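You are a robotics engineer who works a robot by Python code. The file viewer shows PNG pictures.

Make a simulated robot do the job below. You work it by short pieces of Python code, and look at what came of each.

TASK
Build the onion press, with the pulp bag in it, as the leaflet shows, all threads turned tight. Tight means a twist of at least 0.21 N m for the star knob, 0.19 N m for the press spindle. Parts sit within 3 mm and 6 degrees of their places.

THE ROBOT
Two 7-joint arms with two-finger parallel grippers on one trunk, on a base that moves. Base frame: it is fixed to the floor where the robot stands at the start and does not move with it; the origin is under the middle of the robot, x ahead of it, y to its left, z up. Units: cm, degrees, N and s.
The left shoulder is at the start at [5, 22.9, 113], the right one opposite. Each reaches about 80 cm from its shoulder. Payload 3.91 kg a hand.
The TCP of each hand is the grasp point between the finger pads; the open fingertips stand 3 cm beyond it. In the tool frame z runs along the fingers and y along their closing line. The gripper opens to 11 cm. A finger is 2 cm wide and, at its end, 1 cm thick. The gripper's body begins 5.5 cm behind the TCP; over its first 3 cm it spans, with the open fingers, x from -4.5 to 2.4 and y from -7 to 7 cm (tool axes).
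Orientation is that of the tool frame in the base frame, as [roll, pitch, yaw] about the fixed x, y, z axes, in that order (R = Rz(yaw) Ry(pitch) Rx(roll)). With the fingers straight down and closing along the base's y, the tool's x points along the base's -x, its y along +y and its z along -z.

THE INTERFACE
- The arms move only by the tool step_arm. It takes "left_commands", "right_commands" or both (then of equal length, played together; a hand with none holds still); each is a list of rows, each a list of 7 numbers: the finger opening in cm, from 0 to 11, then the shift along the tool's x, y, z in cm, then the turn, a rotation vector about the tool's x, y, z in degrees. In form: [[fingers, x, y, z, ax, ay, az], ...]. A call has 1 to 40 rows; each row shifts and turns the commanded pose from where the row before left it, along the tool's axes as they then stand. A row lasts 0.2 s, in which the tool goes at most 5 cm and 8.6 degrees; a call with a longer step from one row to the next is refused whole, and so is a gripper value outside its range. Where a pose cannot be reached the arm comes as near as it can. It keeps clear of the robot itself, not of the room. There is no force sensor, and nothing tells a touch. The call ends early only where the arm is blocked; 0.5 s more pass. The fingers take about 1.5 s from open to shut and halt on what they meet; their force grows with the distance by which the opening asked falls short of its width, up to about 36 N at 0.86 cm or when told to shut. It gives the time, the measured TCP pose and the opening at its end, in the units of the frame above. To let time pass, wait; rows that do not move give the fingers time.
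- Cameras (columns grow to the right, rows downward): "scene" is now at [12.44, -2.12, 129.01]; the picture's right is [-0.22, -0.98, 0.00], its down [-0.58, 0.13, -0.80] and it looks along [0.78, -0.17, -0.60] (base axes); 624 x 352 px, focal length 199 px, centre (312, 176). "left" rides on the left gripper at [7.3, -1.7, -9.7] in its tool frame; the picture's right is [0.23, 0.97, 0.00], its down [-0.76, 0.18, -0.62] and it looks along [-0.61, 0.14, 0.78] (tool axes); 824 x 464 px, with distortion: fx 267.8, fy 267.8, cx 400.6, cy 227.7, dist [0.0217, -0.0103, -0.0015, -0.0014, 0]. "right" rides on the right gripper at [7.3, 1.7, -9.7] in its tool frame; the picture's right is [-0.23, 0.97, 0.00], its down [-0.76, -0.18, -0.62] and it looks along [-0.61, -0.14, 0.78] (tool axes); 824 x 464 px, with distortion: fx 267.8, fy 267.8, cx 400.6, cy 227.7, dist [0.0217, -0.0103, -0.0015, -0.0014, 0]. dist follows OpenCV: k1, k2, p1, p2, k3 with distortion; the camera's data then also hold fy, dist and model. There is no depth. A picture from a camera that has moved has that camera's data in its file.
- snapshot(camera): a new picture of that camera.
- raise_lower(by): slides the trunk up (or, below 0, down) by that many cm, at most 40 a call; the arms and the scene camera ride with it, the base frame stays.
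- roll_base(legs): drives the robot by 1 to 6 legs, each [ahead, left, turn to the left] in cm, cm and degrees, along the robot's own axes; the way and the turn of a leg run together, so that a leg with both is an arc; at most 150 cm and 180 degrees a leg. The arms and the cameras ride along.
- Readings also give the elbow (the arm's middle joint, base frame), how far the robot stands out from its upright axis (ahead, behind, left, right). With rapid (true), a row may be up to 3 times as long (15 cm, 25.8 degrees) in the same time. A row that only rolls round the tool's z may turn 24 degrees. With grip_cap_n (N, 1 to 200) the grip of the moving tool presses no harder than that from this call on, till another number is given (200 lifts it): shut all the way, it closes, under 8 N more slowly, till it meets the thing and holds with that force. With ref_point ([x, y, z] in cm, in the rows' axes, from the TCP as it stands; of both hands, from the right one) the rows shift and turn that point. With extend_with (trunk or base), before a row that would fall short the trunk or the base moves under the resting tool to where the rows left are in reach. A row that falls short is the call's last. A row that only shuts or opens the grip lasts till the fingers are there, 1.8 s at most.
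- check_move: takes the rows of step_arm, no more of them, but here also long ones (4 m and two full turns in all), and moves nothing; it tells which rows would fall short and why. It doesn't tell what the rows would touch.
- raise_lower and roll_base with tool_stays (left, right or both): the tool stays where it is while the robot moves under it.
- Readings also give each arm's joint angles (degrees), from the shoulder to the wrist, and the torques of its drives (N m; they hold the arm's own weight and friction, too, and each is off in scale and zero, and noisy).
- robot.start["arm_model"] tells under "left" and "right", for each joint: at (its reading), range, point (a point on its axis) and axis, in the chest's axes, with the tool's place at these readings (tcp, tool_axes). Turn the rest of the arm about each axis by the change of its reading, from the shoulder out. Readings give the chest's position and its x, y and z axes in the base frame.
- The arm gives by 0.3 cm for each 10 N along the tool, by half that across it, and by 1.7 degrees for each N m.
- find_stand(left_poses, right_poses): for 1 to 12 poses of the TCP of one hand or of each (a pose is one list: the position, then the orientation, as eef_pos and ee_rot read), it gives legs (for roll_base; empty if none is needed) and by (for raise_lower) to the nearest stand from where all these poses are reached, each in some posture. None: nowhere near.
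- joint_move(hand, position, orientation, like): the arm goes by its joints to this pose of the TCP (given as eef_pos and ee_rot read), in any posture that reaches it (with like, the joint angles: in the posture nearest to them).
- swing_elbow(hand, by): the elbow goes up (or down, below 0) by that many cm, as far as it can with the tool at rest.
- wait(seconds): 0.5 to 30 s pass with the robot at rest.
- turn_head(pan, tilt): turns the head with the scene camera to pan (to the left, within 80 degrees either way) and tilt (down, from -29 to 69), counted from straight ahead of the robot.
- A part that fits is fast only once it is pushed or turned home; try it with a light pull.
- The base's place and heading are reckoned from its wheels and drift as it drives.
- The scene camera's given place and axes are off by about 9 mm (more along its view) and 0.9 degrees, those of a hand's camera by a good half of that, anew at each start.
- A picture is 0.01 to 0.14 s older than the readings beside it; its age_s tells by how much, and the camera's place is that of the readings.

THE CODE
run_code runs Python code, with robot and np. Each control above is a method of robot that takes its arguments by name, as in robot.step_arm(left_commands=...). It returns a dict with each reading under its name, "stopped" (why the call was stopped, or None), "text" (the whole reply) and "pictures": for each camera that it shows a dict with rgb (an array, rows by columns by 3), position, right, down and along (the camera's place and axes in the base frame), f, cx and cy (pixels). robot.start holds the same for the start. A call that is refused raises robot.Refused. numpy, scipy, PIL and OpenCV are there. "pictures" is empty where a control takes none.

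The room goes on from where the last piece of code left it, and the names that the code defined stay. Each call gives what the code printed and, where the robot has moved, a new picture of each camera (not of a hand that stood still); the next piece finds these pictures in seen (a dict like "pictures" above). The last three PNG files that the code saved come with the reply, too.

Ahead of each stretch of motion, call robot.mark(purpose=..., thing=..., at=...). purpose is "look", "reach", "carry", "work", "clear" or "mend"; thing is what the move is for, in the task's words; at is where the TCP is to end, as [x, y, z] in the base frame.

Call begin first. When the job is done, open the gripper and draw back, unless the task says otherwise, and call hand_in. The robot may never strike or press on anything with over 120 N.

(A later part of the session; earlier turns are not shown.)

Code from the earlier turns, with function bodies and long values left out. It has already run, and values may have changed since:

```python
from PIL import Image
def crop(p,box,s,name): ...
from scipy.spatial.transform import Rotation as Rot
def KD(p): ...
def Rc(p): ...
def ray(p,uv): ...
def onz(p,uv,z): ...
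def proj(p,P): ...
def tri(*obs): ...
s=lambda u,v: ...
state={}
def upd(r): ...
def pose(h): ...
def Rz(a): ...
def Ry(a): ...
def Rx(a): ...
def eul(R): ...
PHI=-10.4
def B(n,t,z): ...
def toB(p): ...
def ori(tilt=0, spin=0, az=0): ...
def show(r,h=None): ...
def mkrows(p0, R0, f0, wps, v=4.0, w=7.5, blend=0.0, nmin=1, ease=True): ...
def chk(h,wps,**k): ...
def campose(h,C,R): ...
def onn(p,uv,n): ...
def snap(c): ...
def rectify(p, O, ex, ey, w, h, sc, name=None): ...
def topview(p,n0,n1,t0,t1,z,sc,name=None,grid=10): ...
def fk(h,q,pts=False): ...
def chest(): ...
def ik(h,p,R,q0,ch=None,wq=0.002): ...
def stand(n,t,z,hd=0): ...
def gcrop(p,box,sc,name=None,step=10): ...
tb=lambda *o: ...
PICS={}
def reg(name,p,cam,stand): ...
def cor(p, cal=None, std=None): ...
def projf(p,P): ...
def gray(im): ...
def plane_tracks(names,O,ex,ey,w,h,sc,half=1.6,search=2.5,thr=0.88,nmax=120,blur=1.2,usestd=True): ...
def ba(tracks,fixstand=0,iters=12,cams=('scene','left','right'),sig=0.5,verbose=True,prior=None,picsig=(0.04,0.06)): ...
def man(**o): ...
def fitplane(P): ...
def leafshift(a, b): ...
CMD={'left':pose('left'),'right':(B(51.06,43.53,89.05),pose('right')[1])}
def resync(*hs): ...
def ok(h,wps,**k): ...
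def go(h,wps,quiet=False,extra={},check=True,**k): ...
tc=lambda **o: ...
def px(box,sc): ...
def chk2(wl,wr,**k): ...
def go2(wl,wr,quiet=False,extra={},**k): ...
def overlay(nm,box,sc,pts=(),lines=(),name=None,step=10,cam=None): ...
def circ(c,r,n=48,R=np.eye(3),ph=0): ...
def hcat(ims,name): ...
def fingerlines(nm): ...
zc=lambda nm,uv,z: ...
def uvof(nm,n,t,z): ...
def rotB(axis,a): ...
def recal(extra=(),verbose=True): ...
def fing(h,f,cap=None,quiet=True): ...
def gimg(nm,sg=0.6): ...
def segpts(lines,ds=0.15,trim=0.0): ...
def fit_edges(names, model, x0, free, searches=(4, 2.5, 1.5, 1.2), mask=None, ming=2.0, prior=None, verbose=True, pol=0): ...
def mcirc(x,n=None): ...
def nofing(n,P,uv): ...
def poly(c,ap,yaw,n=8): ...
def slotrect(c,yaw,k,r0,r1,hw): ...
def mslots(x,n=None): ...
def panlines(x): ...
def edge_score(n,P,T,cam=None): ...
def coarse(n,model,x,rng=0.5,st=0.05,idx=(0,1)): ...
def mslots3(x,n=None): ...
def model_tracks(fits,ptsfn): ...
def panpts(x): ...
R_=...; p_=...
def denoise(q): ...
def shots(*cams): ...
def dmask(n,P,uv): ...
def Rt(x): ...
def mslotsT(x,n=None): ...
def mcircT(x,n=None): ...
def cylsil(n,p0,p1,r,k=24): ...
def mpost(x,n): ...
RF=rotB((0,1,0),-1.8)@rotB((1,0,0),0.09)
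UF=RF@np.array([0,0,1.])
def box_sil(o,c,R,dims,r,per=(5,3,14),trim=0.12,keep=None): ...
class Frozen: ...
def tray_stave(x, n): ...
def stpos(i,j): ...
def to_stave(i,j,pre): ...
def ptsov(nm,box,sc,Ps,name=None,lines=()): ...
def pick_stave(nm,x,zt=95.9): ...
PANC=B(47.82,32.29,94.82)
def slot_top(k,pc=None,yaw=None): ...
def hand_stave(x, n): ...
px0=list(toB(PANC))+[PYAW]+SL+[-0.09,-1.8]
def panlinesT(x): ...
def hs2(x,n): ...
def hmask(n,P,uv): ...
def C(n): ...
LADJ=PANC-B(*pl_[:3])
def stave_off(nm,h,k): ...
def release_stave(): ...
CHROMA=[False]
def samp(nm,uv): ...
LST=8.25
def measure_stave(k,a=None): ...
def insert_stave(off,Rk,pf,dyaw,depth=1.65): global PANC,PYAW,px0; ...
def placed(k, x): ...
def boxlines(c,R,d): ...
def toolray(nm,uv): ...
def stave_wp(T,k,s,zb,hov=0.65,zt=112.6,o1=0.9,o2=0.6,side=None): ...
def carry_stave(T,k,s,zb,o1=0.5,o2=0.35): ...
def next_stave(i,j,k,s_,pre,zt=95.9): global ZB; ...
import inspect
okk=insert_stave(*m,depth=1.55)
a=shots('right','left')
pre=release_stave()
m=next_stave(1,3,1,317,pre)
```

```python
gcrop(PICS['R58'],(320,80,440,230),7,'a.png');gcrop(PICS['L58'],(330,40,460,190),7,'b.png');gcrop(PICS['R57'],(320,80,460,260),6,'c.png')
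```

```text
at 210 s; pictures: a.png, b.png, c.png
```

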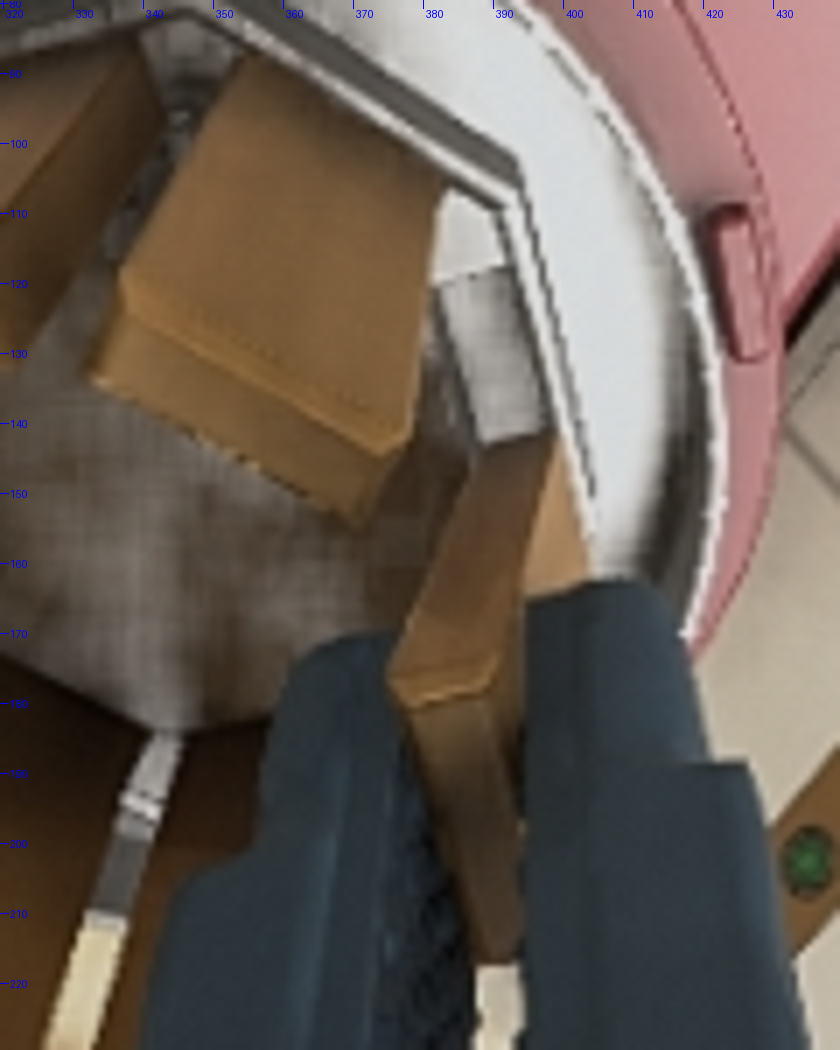

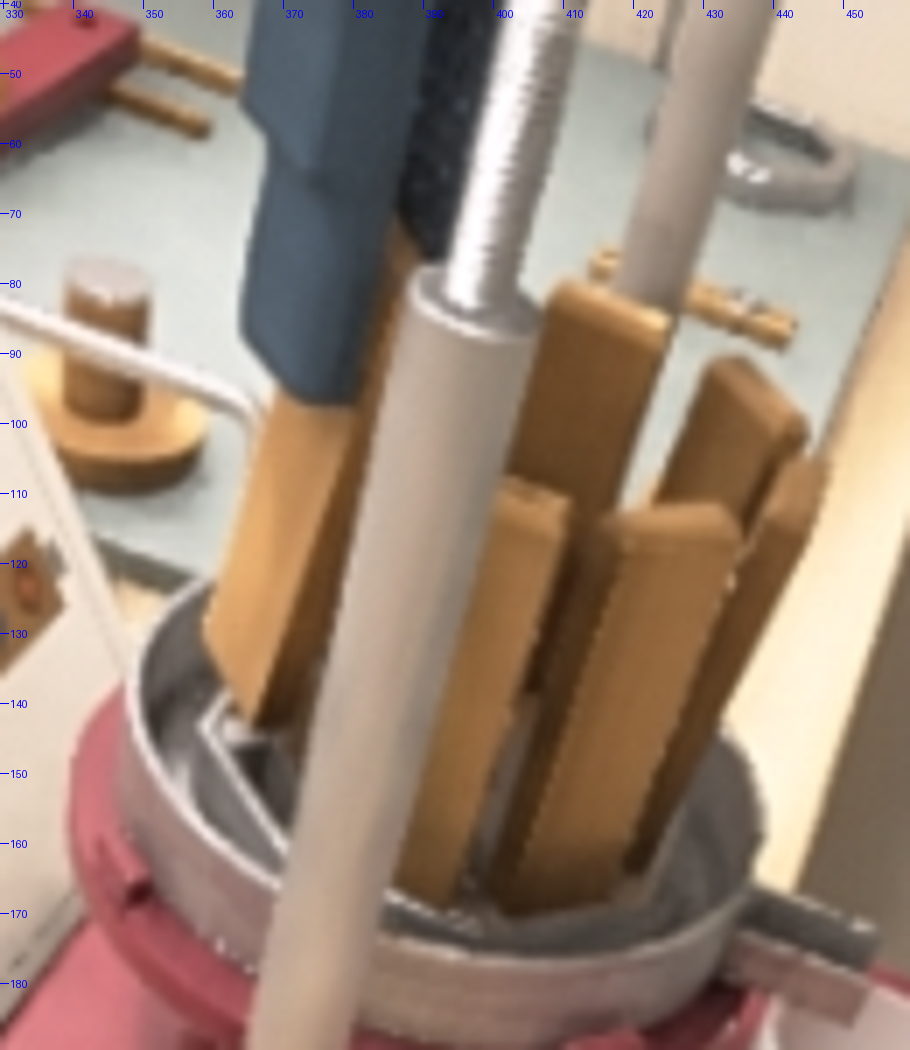

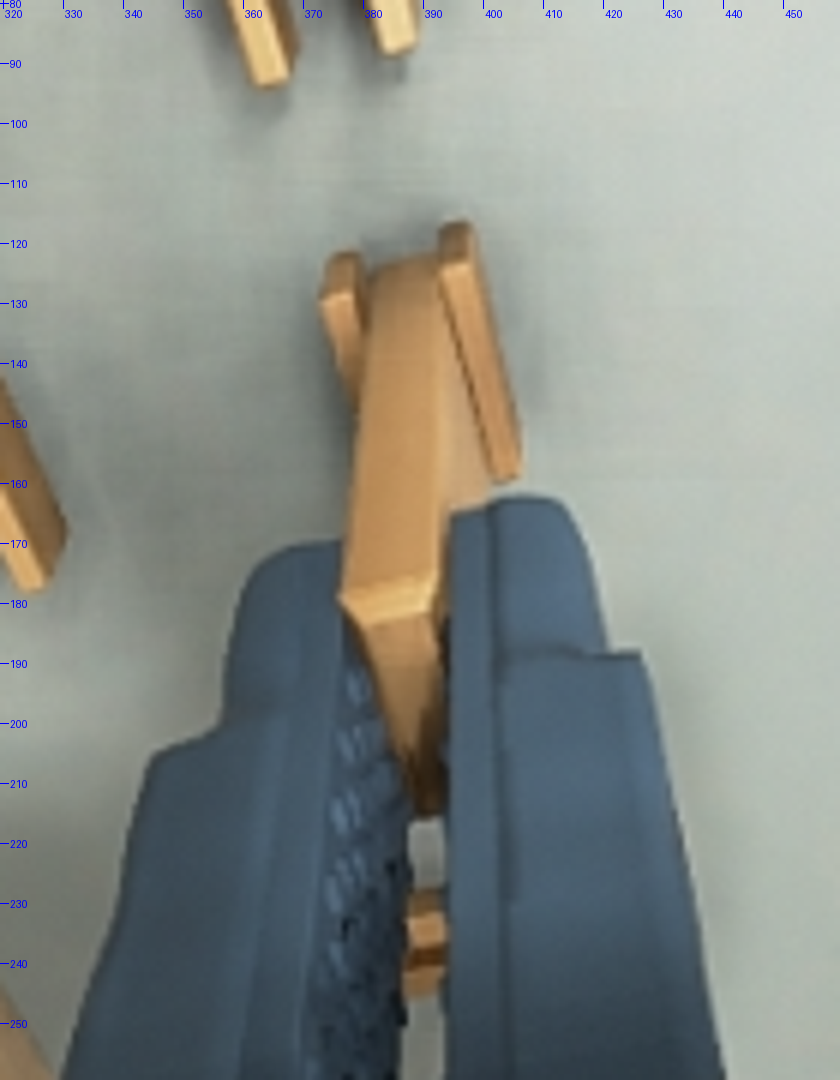

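```python
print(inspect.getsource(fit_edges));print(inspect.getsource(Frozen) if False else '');print(LST)
a=shots('scene');u,v=projf(C(a[0]),PANC)[0].astype(int);gcrop(PICS[a[0]],(u-45,v-60,u+45,v+30),11,'c.png')
def toolpt(nm,uv,y):
    c=C(nm);p_,R_=PICS[nm]['tcp']
    # ray
    P0=B(*zc(nm,uv,90));P1=B(*zc(nm,uv,100));a_=R_.T@(P0-p_);b_=R_.T@(P1-p_)
    s=(y-a_[1])/(b_[1]-a_[1]);return a_+s*(b_-a_)
def toolray(nm,uv):
    p_,R_=PICS[nm]['tcp'];P0=B(*zc(nm,uv,90));P1=B(*zc(nm,uv,100));return R_.T@(P0-p_),R_.T@(P1-p_)
for uv in [(387.5,143.3),(398.8,141.3)]:
    a_,b_=toolray('R58',uv)
    for z in (9.2,9.6): print(uv,a_+(z-a_[2])/(b_[2]-a_[2])*(b_-a_))
for uv in [(375,175.5),(390.3,173)]:
    a_,b_=toolray('R58',uv)
    for z in (1.3,1.7): print(uv,a_+(z-a_[2])/(b_[2]-a_[2])*(b_-a_))
for uv in [(376.2,178.3),(392.3,175.5)]:
    a_,b_=toolray('R57',uv)
    for z in (1.3,1.7): print('57',uv,a_+(z-a_[2])/(b_[2]-a_[2])*(b_-a_))
P=tc(R58=(398.8,141.3),L58=(365.8,143.3));p_,R_=PICS['R58']['tcp'];print(P,R_.T@(B(*P[:3])-p_))
print(toB(pose('right')[0]-CMD['right'][0]),Rot.from_matrix(CMD['right'][1].T@pose('right')[1]).as_rotvec(degrees=True))
```

```text
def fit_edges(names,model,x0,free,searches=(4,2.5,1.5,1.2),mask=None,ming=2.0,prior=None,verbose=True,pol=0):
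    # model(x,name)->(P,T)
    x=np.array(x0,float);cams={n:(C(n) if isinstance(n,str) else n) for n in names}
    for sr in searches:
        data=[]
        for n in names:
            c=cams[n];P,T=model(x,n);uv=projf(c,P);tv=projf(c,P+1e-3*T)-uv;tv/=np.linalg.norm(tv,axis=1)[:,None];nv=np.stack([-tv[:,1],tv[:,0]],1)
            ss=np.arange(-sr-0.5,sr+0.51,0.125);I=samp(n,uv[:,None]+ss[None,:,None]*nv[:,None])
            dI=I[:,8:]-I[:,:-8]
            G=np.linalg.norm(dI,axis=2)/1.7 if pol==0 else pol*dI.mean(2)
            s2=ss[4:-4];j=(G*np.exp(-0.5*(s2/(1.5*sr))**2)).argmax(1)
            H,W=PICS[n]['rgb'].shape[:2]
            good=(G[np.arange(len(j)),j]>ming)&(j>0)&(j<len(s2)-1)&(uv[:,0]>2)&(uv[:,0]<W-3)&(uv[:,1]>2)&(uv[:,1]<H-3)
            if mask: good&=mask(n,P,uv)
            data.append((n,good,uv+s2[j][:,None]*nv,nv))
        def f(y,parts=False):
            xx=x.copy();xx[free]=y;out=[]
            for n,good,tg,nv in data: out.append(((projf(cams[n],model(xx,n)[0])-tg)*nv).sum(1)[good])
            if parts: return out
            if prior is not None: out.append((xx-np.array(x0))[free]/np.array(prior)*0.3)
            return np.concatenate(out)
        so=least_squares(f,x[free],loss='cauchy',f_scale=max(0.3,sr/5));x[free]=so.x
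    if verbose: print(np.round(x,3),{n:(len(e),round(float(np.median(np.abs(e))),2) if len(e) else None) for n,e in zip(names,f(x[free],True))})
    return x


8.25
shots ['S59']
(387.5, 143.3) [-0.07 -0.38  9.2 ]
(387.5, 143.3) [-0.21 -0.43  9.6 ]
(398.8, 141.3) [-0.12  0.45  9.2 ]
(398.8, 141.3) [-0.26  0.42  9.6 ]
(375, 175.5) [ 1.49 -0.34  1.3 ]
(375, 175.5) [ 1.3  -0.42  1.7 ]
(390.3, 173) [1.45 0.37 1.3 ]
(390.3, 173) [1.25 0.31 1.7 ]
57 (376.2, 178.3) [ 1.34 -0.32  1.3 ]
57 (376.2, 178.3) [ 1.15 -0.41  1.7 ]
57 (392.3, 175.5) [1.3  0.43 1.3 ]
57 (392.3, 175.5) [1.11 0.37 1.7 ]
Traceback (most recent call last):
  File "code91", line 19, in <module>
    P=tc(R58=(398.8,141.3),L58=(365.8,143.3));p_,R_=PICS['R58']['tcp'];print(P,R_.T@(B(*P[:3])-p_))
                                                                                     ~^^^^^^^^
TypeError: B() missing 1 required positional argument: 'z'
at 210 s; pictures: c.png
```

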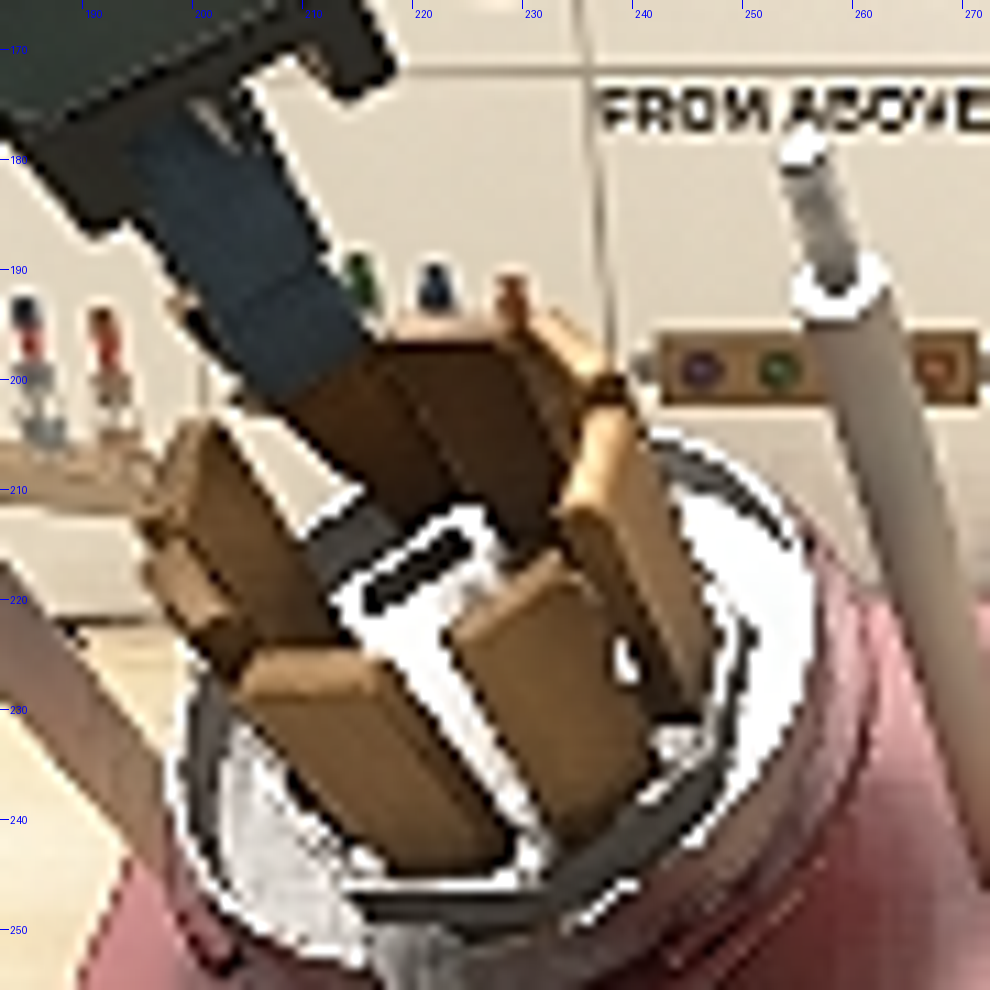

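```python
def hsT(nR):
    def hs(x,n):
        p_,R_=PICS[nR]['tcp'];R=R_@Ry(x[3])@Rx(x[4])
        return p_+R_@np.array(x[:3])-LST/2*R[:,2],R,(x[5],x[6],LST),(lambda q:q[2]>-0.8)
    return hs
hs=hsT('R58');h0=[-1.27,0.0,9.47,-10.5,0,2.17,0.8];fz=Frozen(hs,h0)
pf=m[2]
def boxl(hs,h):
    c,R,d,_=hs(h,None);L=[]
    S=np.array([[i,j,k] for i in(-1,1) for j in(-1,1) for k in(-1,1)])*np.array(d)/2
    for i in range(8):
        for j in range(i):
            if (S[i]!=S[j]).sum()==1: L.append(np.array([c+R@S[i],c+R@S[j]]))
    return L
hcat([ptsov('L58',(340,60,410,165),8,fz(h0,'L58')[0],None,panlinesT(pf)[:8]+boxl(hs,h0)),ptsov('R58',(355,110,430,215),8,fz(h0,'R58')[0],None,panlinesT(pf)[:9]+boxl(hs,h0))],'a.png')
```

```text
at 210 s; pictures: a.png
```

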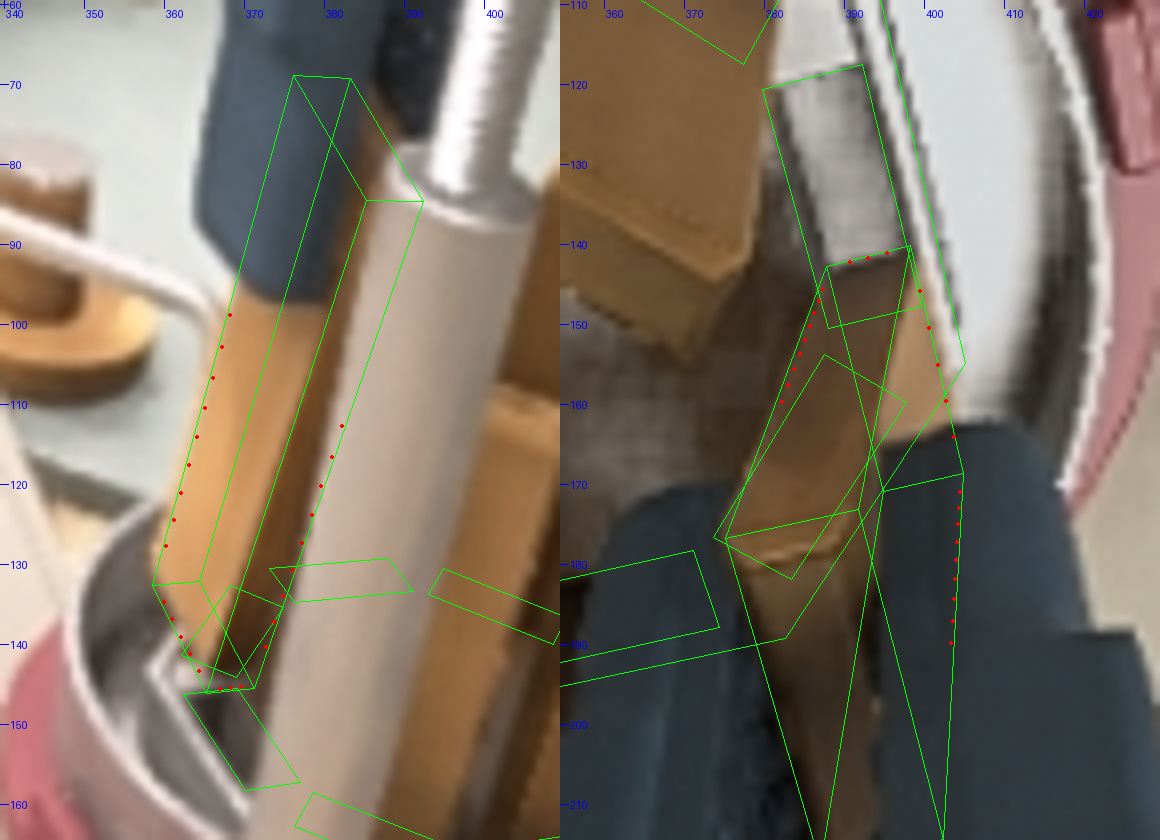

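```python
CHROMA[0]=True
try: h=fit_edges(['R58'],fz,h0,[0,1],searches=(1.5,1.0),mask=hmask)
finally: CHROMA[0]=False
p0,Rc0=CMD['right'];p_,R_=PICS['R58']['tcp']
hh=np.array([h[0],0.02,9.43])
Rn=Rc0@Ry(10.5);Rk=m[1];st_=slot_top(1,B(*pf[:3]),pf[3])
Rm_=R_@Ry(10.5)
pn=st_+UF*0.7-Rm_@hh-(p_-p0)
print(toB(p0),toB(pn))
robot.mark(purpose="mend",thing="stave",at=list(pn))
go('right',[(pn,Rn,0)],v=0.4,w=3.5)
a=shots('right','left');nR,nL=a;PICS[nL]['adj']=LADJ
pf=fit_edges([nR],mslotsT,coarse(nR,mslotsT,px0,0.35),[0,1,3],searches=(1.5,1.2,1.0))
hs=hsT(nR);h0=list(hh)+[-10.5,0,2.17,0.8];fz=Frozen(hs,h0)
u,v=projf(C(nR),st_)[0].astype(int)
hcat([ptsov(nL,(340,60,410,165),8,fz(h0,nL)[0],None,panlinesT(pf)[:8]),ptsov(nR,(u-35,v-40,u+40,v+65),8,fz(h0,nR)[0],None,panlinesT(pf)[:9])],'a.png')
```

```text
[ -1.3    0.05   9.47 -10.5    0.     2.17   0.8 ] {'R58': (16, 0.15)}
[ 49.77  34.95 105.15] [ 49.89  34.6  105.05]
t 211.0 stopped None
right pos [55.45, 24.94, 105.18] B [ 50.04  34.54 105.18] rot [178.8, -9.0, 126.6] gap 0.71 q [99.8, -16.5, -89.2, 62.1, -73.9, 86.7, -57.5] tau [11.42, 1.82, 5.04, -0.02, 0.11, -0.22, -0.11] elbowB [ 44.5    3.02 122.28]
  err B [ 0.15 -0.06  0.13] [ 0.07 -0.25  0.22]
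shots ['R60', 'L60']
[47.63 32.58 94.82  1.87  3.12  4.06  1.15 -0.09 -1.8 ] {'R60': (73, 0.3)}
at 211 s; pictures: scene, right, a.png
```

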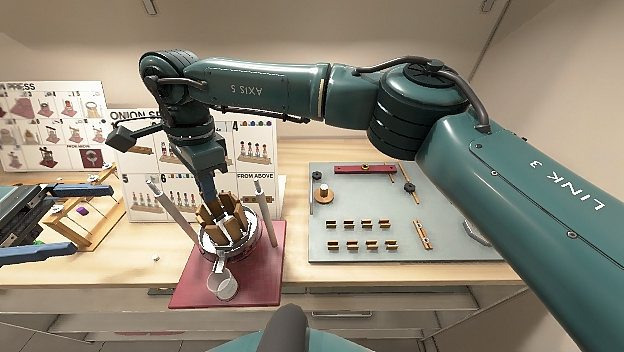

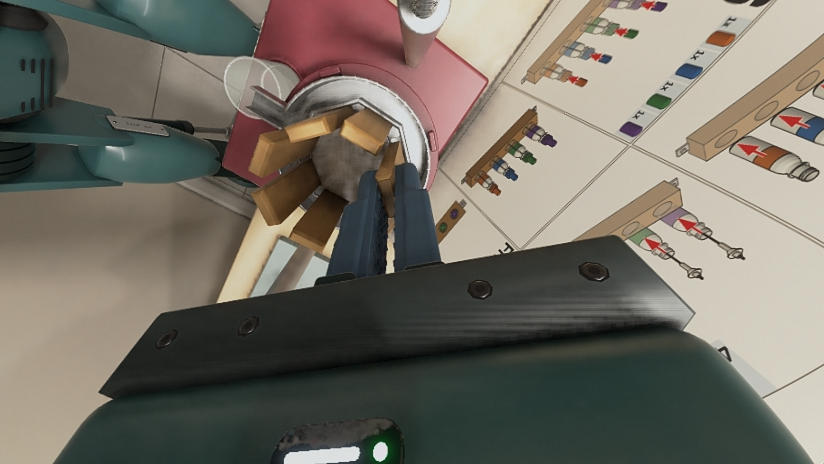

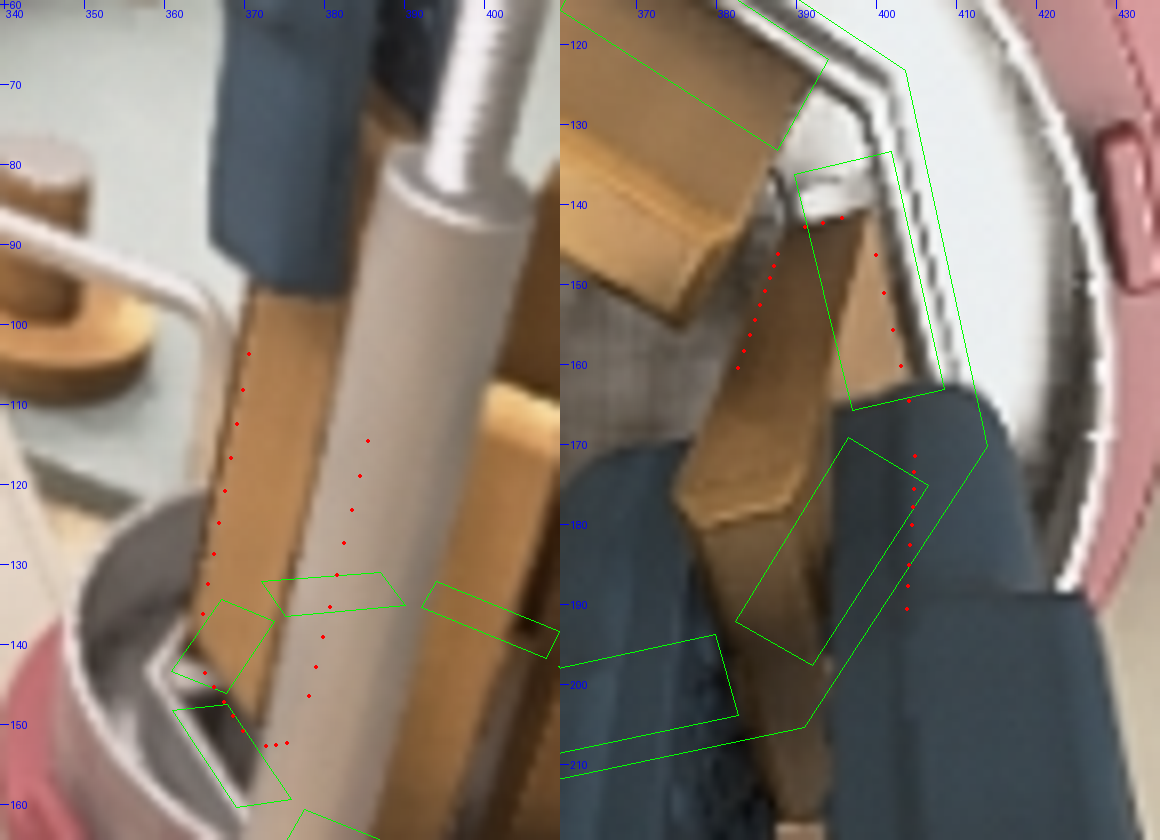

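```python
x0=np.array(px0);x0[:2]=[47.68,32.2]
pf=fit_edges([nR],mslotsT,x0,[0,1,3],searches=(1.2,1.0),prior=[0.1,0.1,0.3])
CHROMA[0]=True
try: h=fit_edges([nR],fz,h0,[0,1],searches=(1.5,1.0),mask=hmask)
finally: CHROMA[0]=False
p_,R_=PICS[nR]['tcp'];Rk=RF@Rz(PHI+pf[3]+45);st_=slot_top(1,B(*pf[:3]),pf[3])
off=Rk.T@(p_+R_@h[:3]-st_);print(off)
hcat([ptsov(nL,(350,120,395,170),14,fz(h,nL)[0],None,panlinesT(pf)[:8]),ptsov(nR,(370,115,420,165),14,fz(h,nR)[0],None,panlinesT(pf)[:9])],'a.png')
gcrop(PICS[nR],(370,115,420,165),16,'b.png')
```

```text
[47.67 32.28 94.82  1.99  3.12  4.06  1.15 -0.09 -1.8 ] {'R60': (71, 0.35)}
[ -1.3   -0.03   9.43 -10.5    0.     2.17   0.8 ] {'R60': (16, 0.14)}
[-0.09 -0.05  0.73]
at 211 s; pictures: a.png, b.png
```

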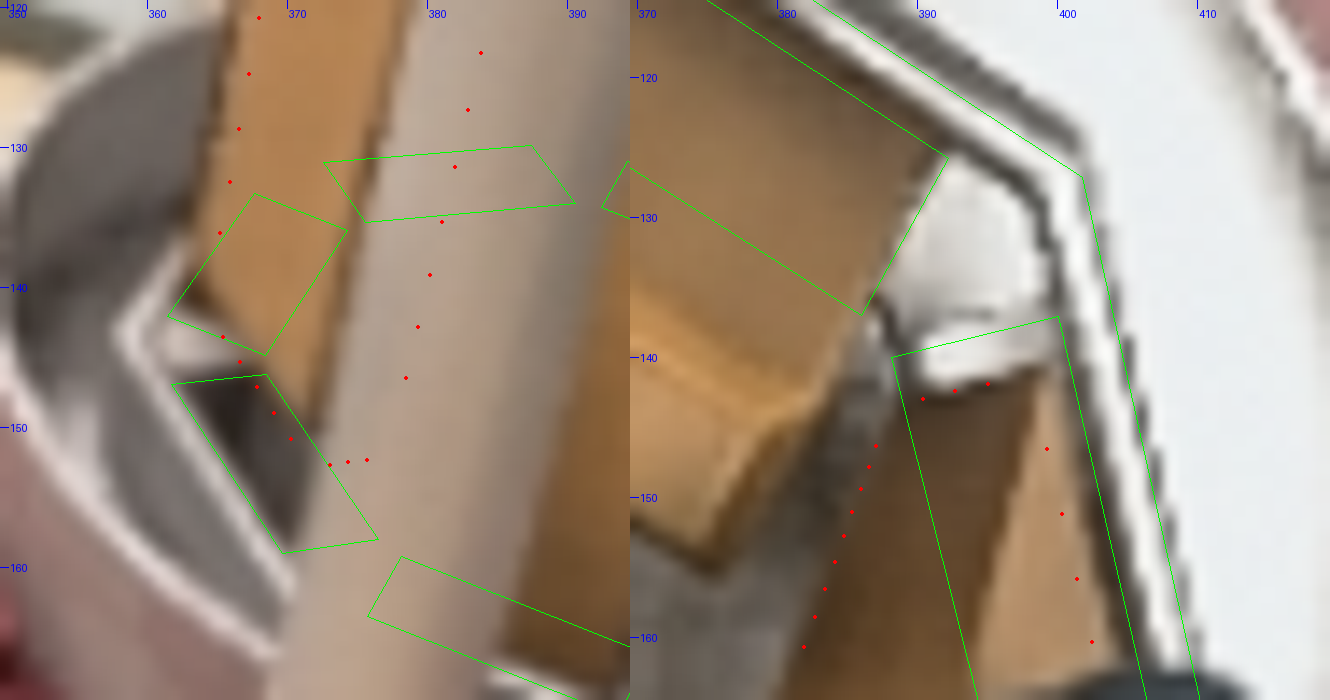

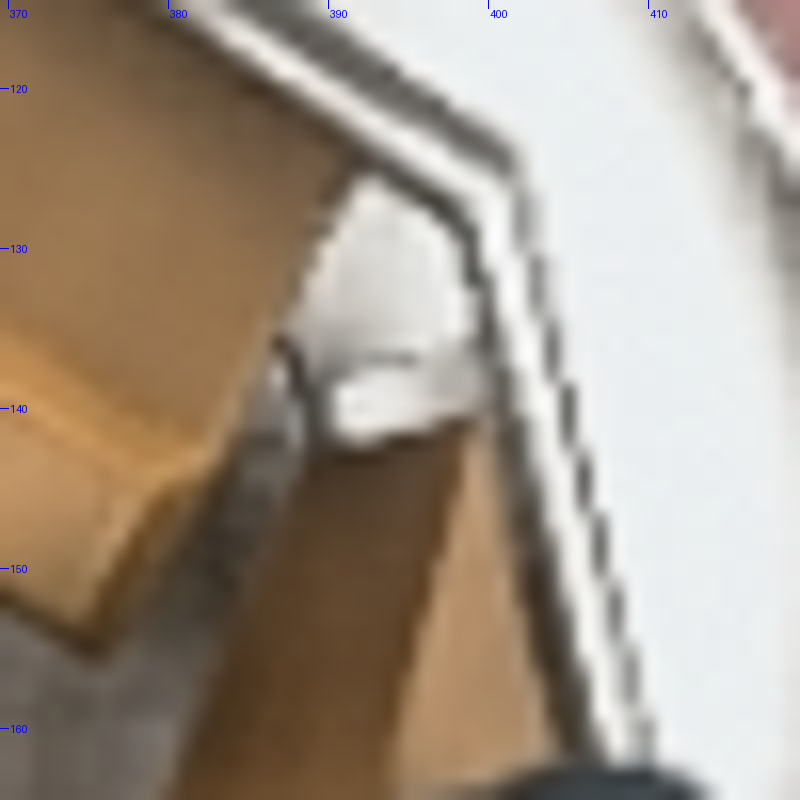

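```python
ZB=9.51
robot.mark(purpose="carry",thing="stave",at=list(slot_top(1)+UF*(ZB-1.3)))
okk=insert_stave(np.array([-0.08,-0.11,0.73]),Rk,pf,0.0,depth=1.35);print(okk)
a=shots('right','left');gcrop(PICS[a[0]],(300,70,500,240),5,'a.png');gcrop(PICS[a[1]],(330,40,460,190),7,'b.png')
```

```text
entry err [ 0.11 -0.21 -0.  ] hover z err 0.13
seat err [ 0.27 -0.11 -0.01] depth 1.45 [11.36, 0.46, 4.75, -0.28, 0.17, -0.48, -0.09]
True
shots ['R61', 'L61']
at 214 s; pictures: scene, right, a.png, b.png
```

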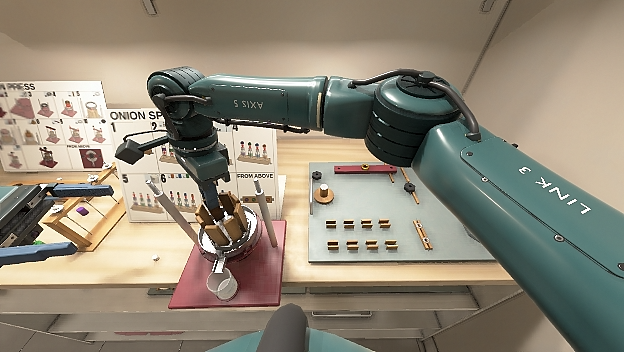

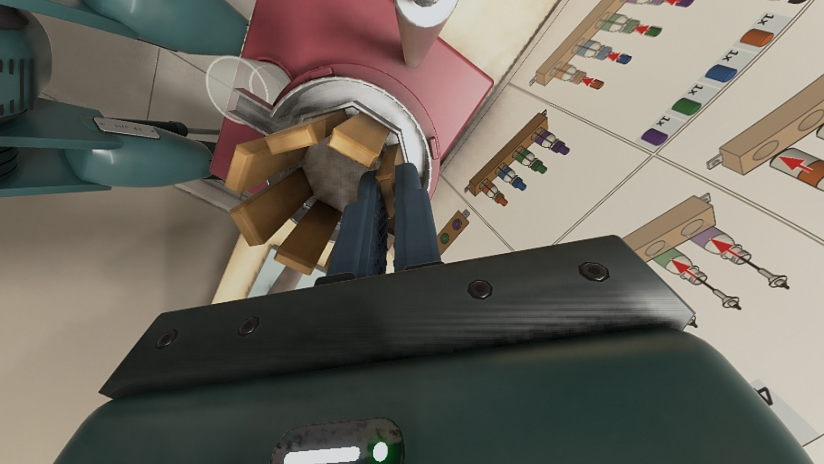

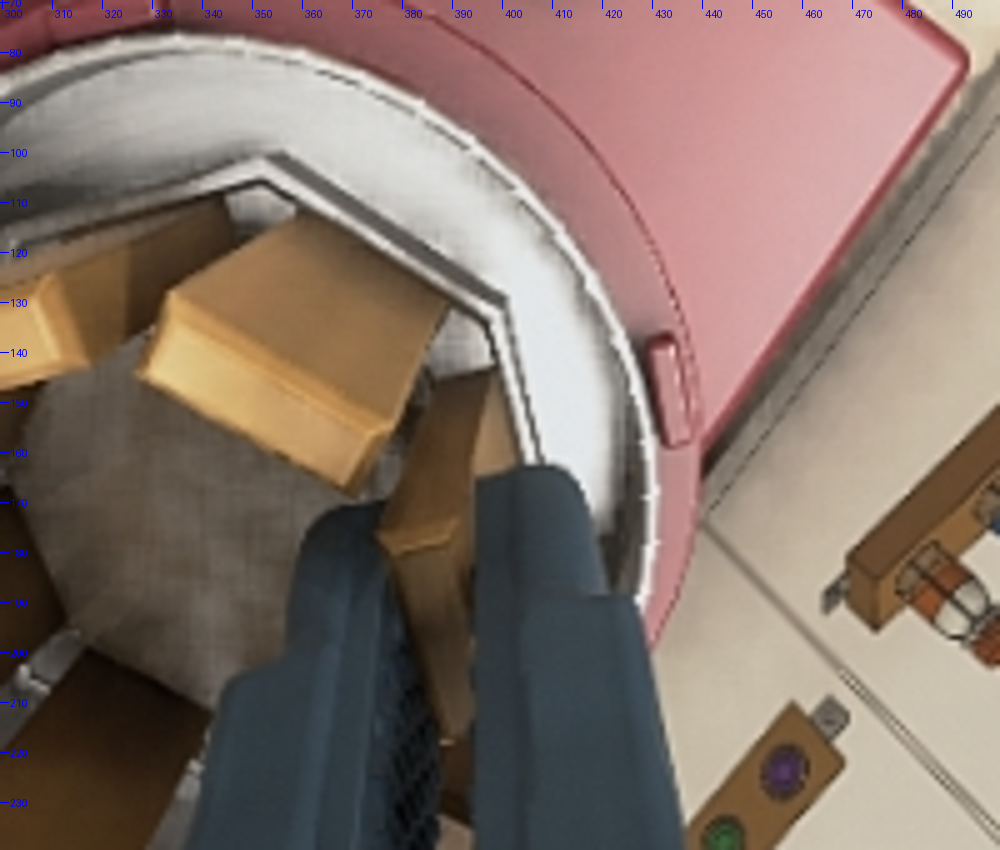

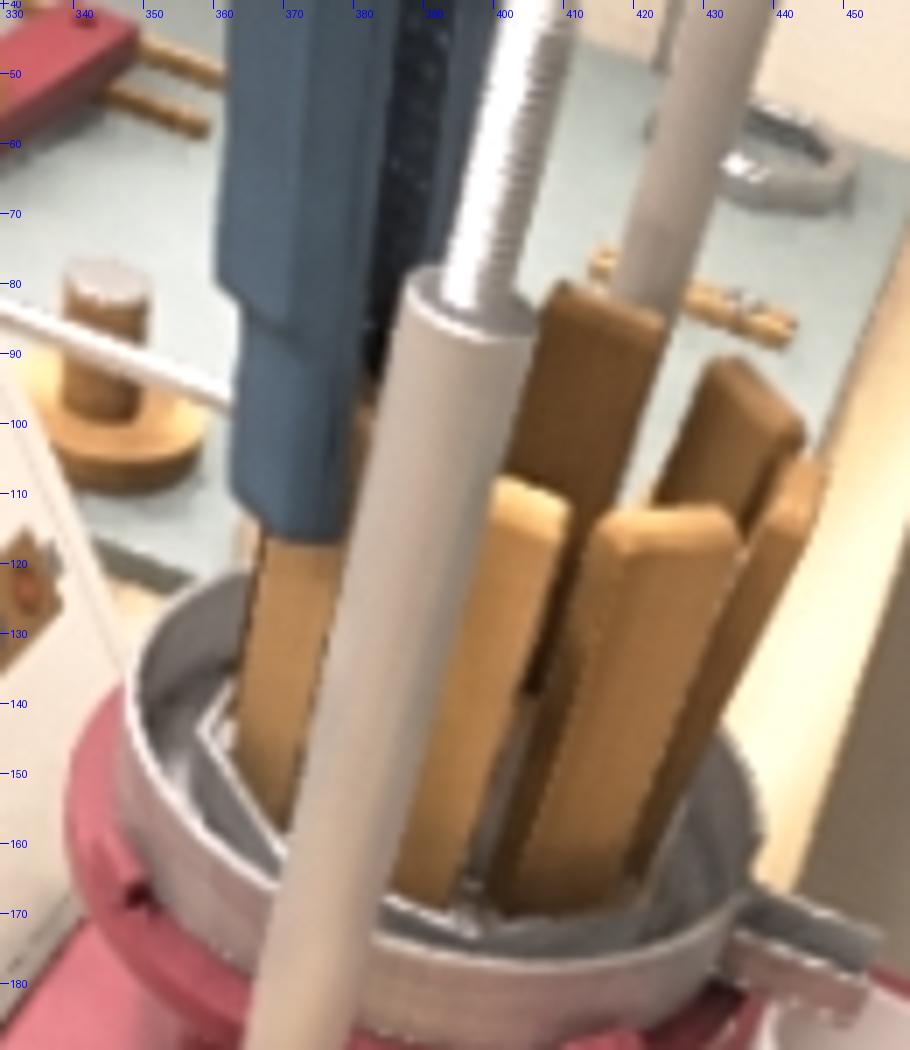

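```python
Hc=B(52.3,-31.3,87)
L=[]
for nm,q in PICS.items():
    try:
        c=C(nm);uv=projf(c,Hc)[0];H,W=q['rgb'].shape[:2]
        d=np.linalg.norm(c['position']-Hc) if isinstance(c,dict) else None
        al=(Hc-c['position'])@c['along']
        if al>0 and 0<uv[0]<W and 0<uv[1]<H: L.append((round(d,1),nm,uv.round(0),toB(c['position']).round(1)))
    except Exception as e: print(nm,e)
for l in sorted(L,key=lambda l:l[0])[:25]:print(l)
```

```text
(np.float64(28.0), 'R25', array([527., 314.]), array([ 75.7, -24.9, 101.1]))
(np.float64(31.3), 'R24', array([507., 272.]), array([ 76. , -25.1, 106.4]))
(np.float64(37.3), 'R23', array([532., 171.]), array([ 65.3, -18.9, 119.8]))
(np.float64(38.3), 'R57', array([428., 336.]), array([ 56.2,   2. , 105.6]))
(np.float64(38.4), 'R45', array([473., 328.]), array([ 50.1,   1.9, 106.1]))
(np.float64(42.4), 'R54', array([433., 355.]), array([ 56. ,   6.6, 105.6]))
(np.float64(46.9), 'R51', array([438., 369.]), array([ 56. ,  11.5, 105.7]))
(np.float64(47.7), 'R41', array([473., 347.]), array([ 50. ,  11.3, 108.3]))
(np.float64(51.4), 'R48', array([442., 379.]), array([ 56. ,  16.3, 106.3]))
(np.float64(52.1), 'R37', array([475., 360.]), array([ 50. ,  16.1, 108.4]))
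(np.float64(52.4), 'R16', array([662., 321.]), array([ 59.9,  -2. , 129.7]))
(np.float64(59.2), 'R0', array([290., 215.]), array([ 21.2,  -8.3, 131.9]))
(np.float64(64.3), 'S0', array([418., 210.]), array([ 13.9,  -0.7, 128.6]))
(np.float64(64.7), 'R49', array([ 16., 387.]), array([ 54. ,  26.8, 115.5]))
(np.float64(67.8), 'L16', array([637., 297.]), array([ 59.5,  20.5, 130.3]))
(np.float64(69.6), 'S32', array([490., 228.]), array([ 23.6,  13.8, 131.6]))
(np.float64(69.6), 'S34', array([490., 228.]), array([ 23.5,  13.7, 131.7]))
(np.float64(69.7), 'S23', array([489., 229.]), array([ 23.5,  13.7, 131.7]))
(np.float64(69.7), 'S28', array([489., 229.]), array([ 23.5,  13.7, 131.8]))
(np.float64(69.7), 'S44', array([489., 228.]), array([ 23.5,  13.7, 131.7]))
(np.float64(69.8), 'S26', array([489., 229.]), array([ 23.5,  13.8, 131.8]))
(np.float64(69.8), 'R53', array([705., 312.]), array([ 55.8,  33.4, 113.1]))
(np.float64(69.8), 'S59', array([489., 229.]), array([ 23.6,  13.8, 131.8]))
(np.float64(70.1), 'R33', array([774., 340.]), array([ 54.1,  36. , 106.5]))
(np.float64(70.1), 'R36', array([766., 334.]), array([ 53.8,  35.6, 107.9]))
at 214 s; pictures: none, as the robot has not moved
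```

```python
gcrop(PICS['R23'],(482,126,582,216),10,'a.png');gcrop(PICS['R24'],(457,227,557,317),10,'b.png');gcrop(PICS['R57'],(383,301,473,371),11,'c.png')
```

```text
at 214 s; pictures: a.png, b.png, c.png
```

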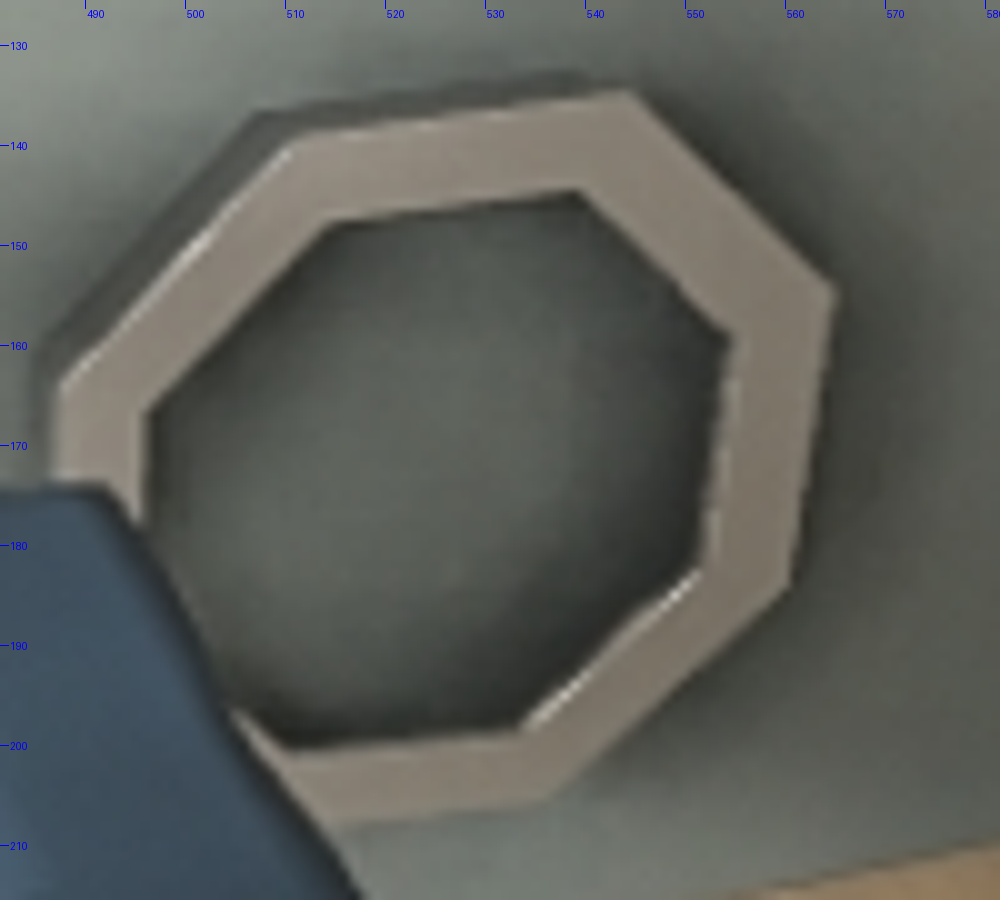

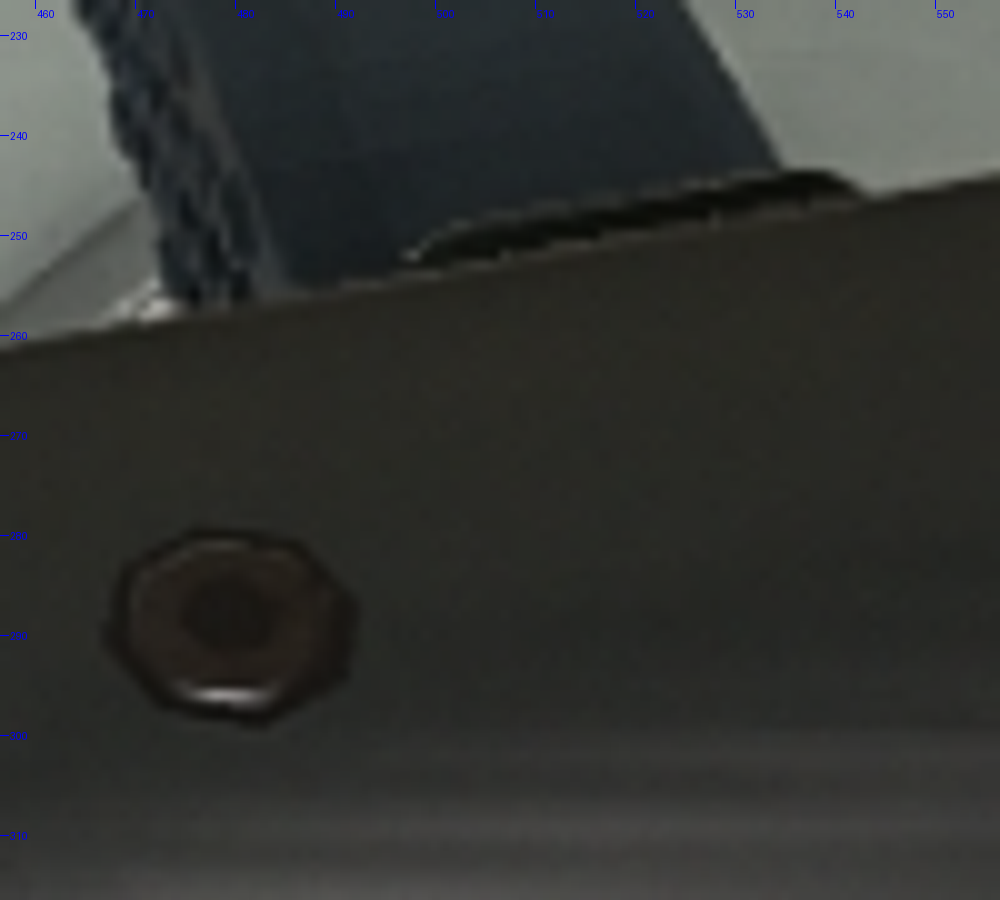

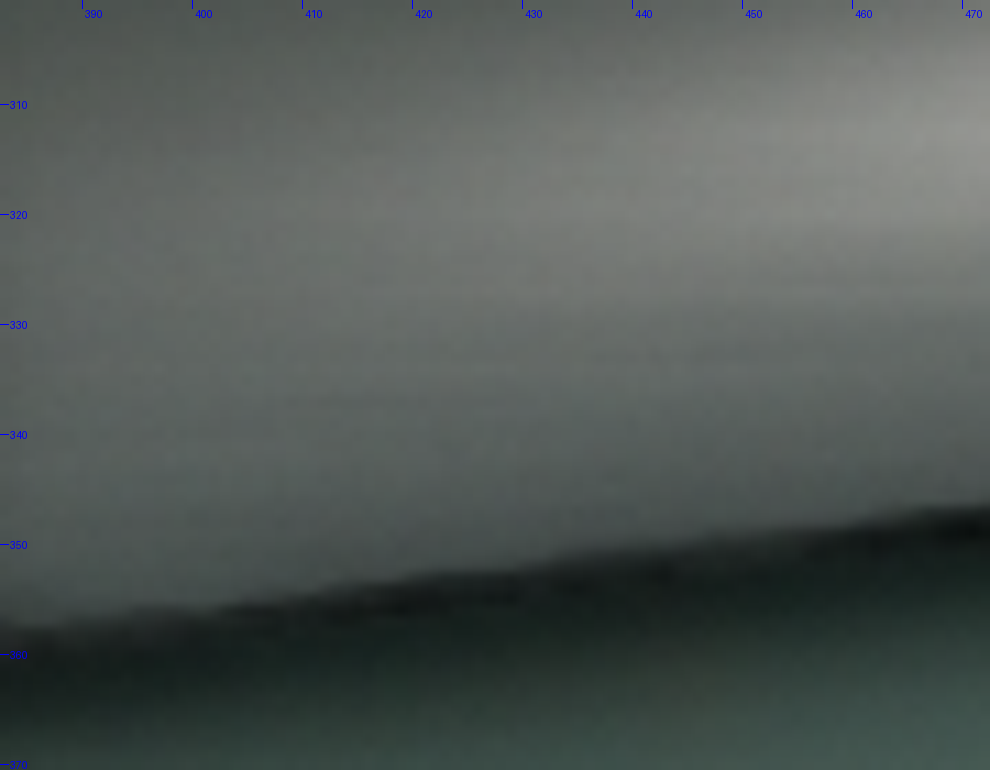

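```python
ims=[]
for nm in ['R0','S0','S32','L61','L21','R53','R33','R52']:
    c=C(nm);u,v=projf(c,Hc)[0].astype(int);d=np.linalg.norm(c['position']-Hc);r=int(7.5*c['f']/d*1.1)
    print(nm,u,v,r)
    try: ims.append(gcrop(PICS[nm],(u-r,v-r,u+r,v+r),400/(2*r)))
    except Exception as e: print(e)
hcat(ims[:4],'a.png');hcat(ims[4:],'b.png')
print([k for k in PICS])
```

```text
R0 290 214 37
S0 417 209 25
S32 489 228 23
L61 438 59 22
L21 830 203 27
R53 704 311 31
R33 773 340 31
R52 693 302 31
['S0', 'S1', 'S2', 'L0', 'R0', 'S3', 'L3', 'R3', 'L4', 'L5', 'L6', 'S7', 'L7', 'R7', 'R8', 'S8', 'R9', 'S9', 'R10', 'S10', 'L11', 'R11', 'S11', 'L12', 'R12', 'S12', 'L13', 'R13', 'S13', 'L14', 'R14', 'S14', 'L15', 'R15', 'S15', 'S16', 'L16', 'R16', 'L17', 'R17', 'S17', 'L18', 'R18', 'S18', 'L19', 'R19', 'S19', 'L20', 'R20', 'S20', 'L21', 'R21', 'S21', 'L22', 'R22', 'S22', 'L23', 'R23', 'S23', 'R24', 'R25', 'R26', 'L26', 'S26', 'R27', 'L27', 'R28', 'L28', 'S28', 'R29', 'R30', 'R31', 'R32', 'L32', 'S32', 'R33', 'L33', 'R34', 'L34', 'S34', 'L35', 'R35', 'R36', 'R37', 'R38', 'L38', 'R39', 'L39', 'R40', 'L40', 'R41', 'R42', 'L42', 'R43', 'L43', 'R44', 'L44', 'S44', 'R45', 'R46', 'L46', 'R47', 'L47', 'R48', 'R49', 'L49', 'R50', 'L50', 'R51', 'R52', 'L52', 'R53', 'L53', 'R54', 'R55', 'L55', 'R56', 'L56', 'R57', 'R58', 'L58', 'S59', 'R60', 'L60', 'R61', 'L61']
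at 214 s; pictures: a.png, b.png
```

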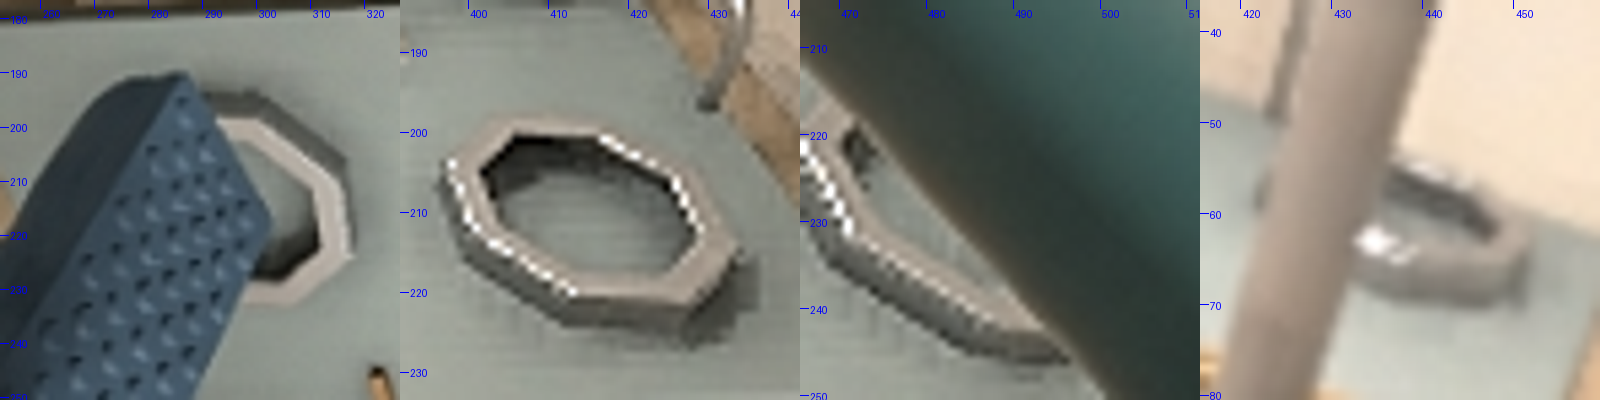

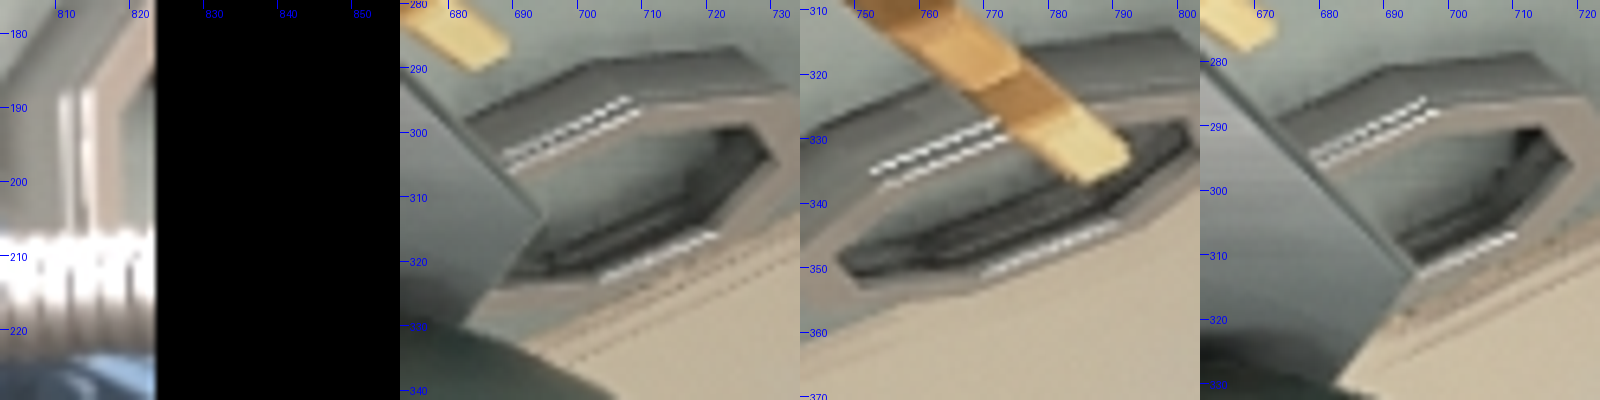

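```python
def octpts(c,ap,yaw,R=np.eye(3),m=7,ks=range(8)):
    P=[];T=[]
    for k in ks:
        Rk=R@Rz(PHI+yaw+45*k);w=ap*np.tan(np.pi/8)
        for s in np.linspace(-0.8,0.8,m): P.append(c+Rk@np.array([ap,s*w,0]));T.append(Rk[:,1])
    return np.array(P),np.array(T)
def mhoop(x,n=None):
    c=B(*x[:3]);P1,T1=octpts(c,x[4],x[3]);P2,T2=octpts(c,x[5],x[3])
    return np.vstack([P1,P2]),np.vstack([T1,T2])
for uv in [(544.3,134.7),(565.2,154.5),(560.3,183.8),(536,205.3),(487.3,164),(510.8,139.2),(539.2,144.6),(554.4,159.3),(551.2,182.3),(533.5,198.2),(510,200.7),(496.2,166.5),(514.5,147.8)]:
    print(uv,zc('R23',uv,87.8))
for nm in ['L3','L4','L5','L6']: print(nm,toB(C(nm)['position']))
Image.fromarray(PICS['L5']['rgb']).resize((1648,928),Image.BICUBIC).save('a.png')
Image.fromarray(PICS['L6']['rgb']).resize((1648,928),Image.BICUBIC).save('b.png')
```

```text
(544.3, 134.7) [ 56.55 -32.29  87.8 ]
(565.2, 154.5) [ 53.74 -34.61  87.8 ]
(560.3, 183.8) [ 50.21 -34.22  87.8 ]
(536, 205.3) [ 47.94 -31.39  87.8 ]
(487.3, 164) [ 54.68 -25.88  87.8 ]
(510.8, 139.2) [ 56.92 -28.68  87.8 ]
(539.2, 144.6) [ 55.57 -31.75  87.8 ]
(554.4, 159.3) [ 53.45 -33.45  87.8 ]
(551.2, 182.3) [ 50.65 -33.16  87.8 ]
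(533.5, 198.2) [ 49.  -31.1  87.8]
(510, 200.7) [ 49.31 -28.25  87.8 ]
(496.2, 166.5) [ 54.14 -26.88  87.8 ]
(514.5, 147.8) [ 55.86 -29.04  87.8 ]
L3 [ 29.11  95.68 127.54]
L4 [ 62.87 105.05 115.72]
L5 [ 62.19 104.23 113.2 ]
L6 [ 55.55 101.69 111.98]
at 214 s; pictures: a.png, b.png
```

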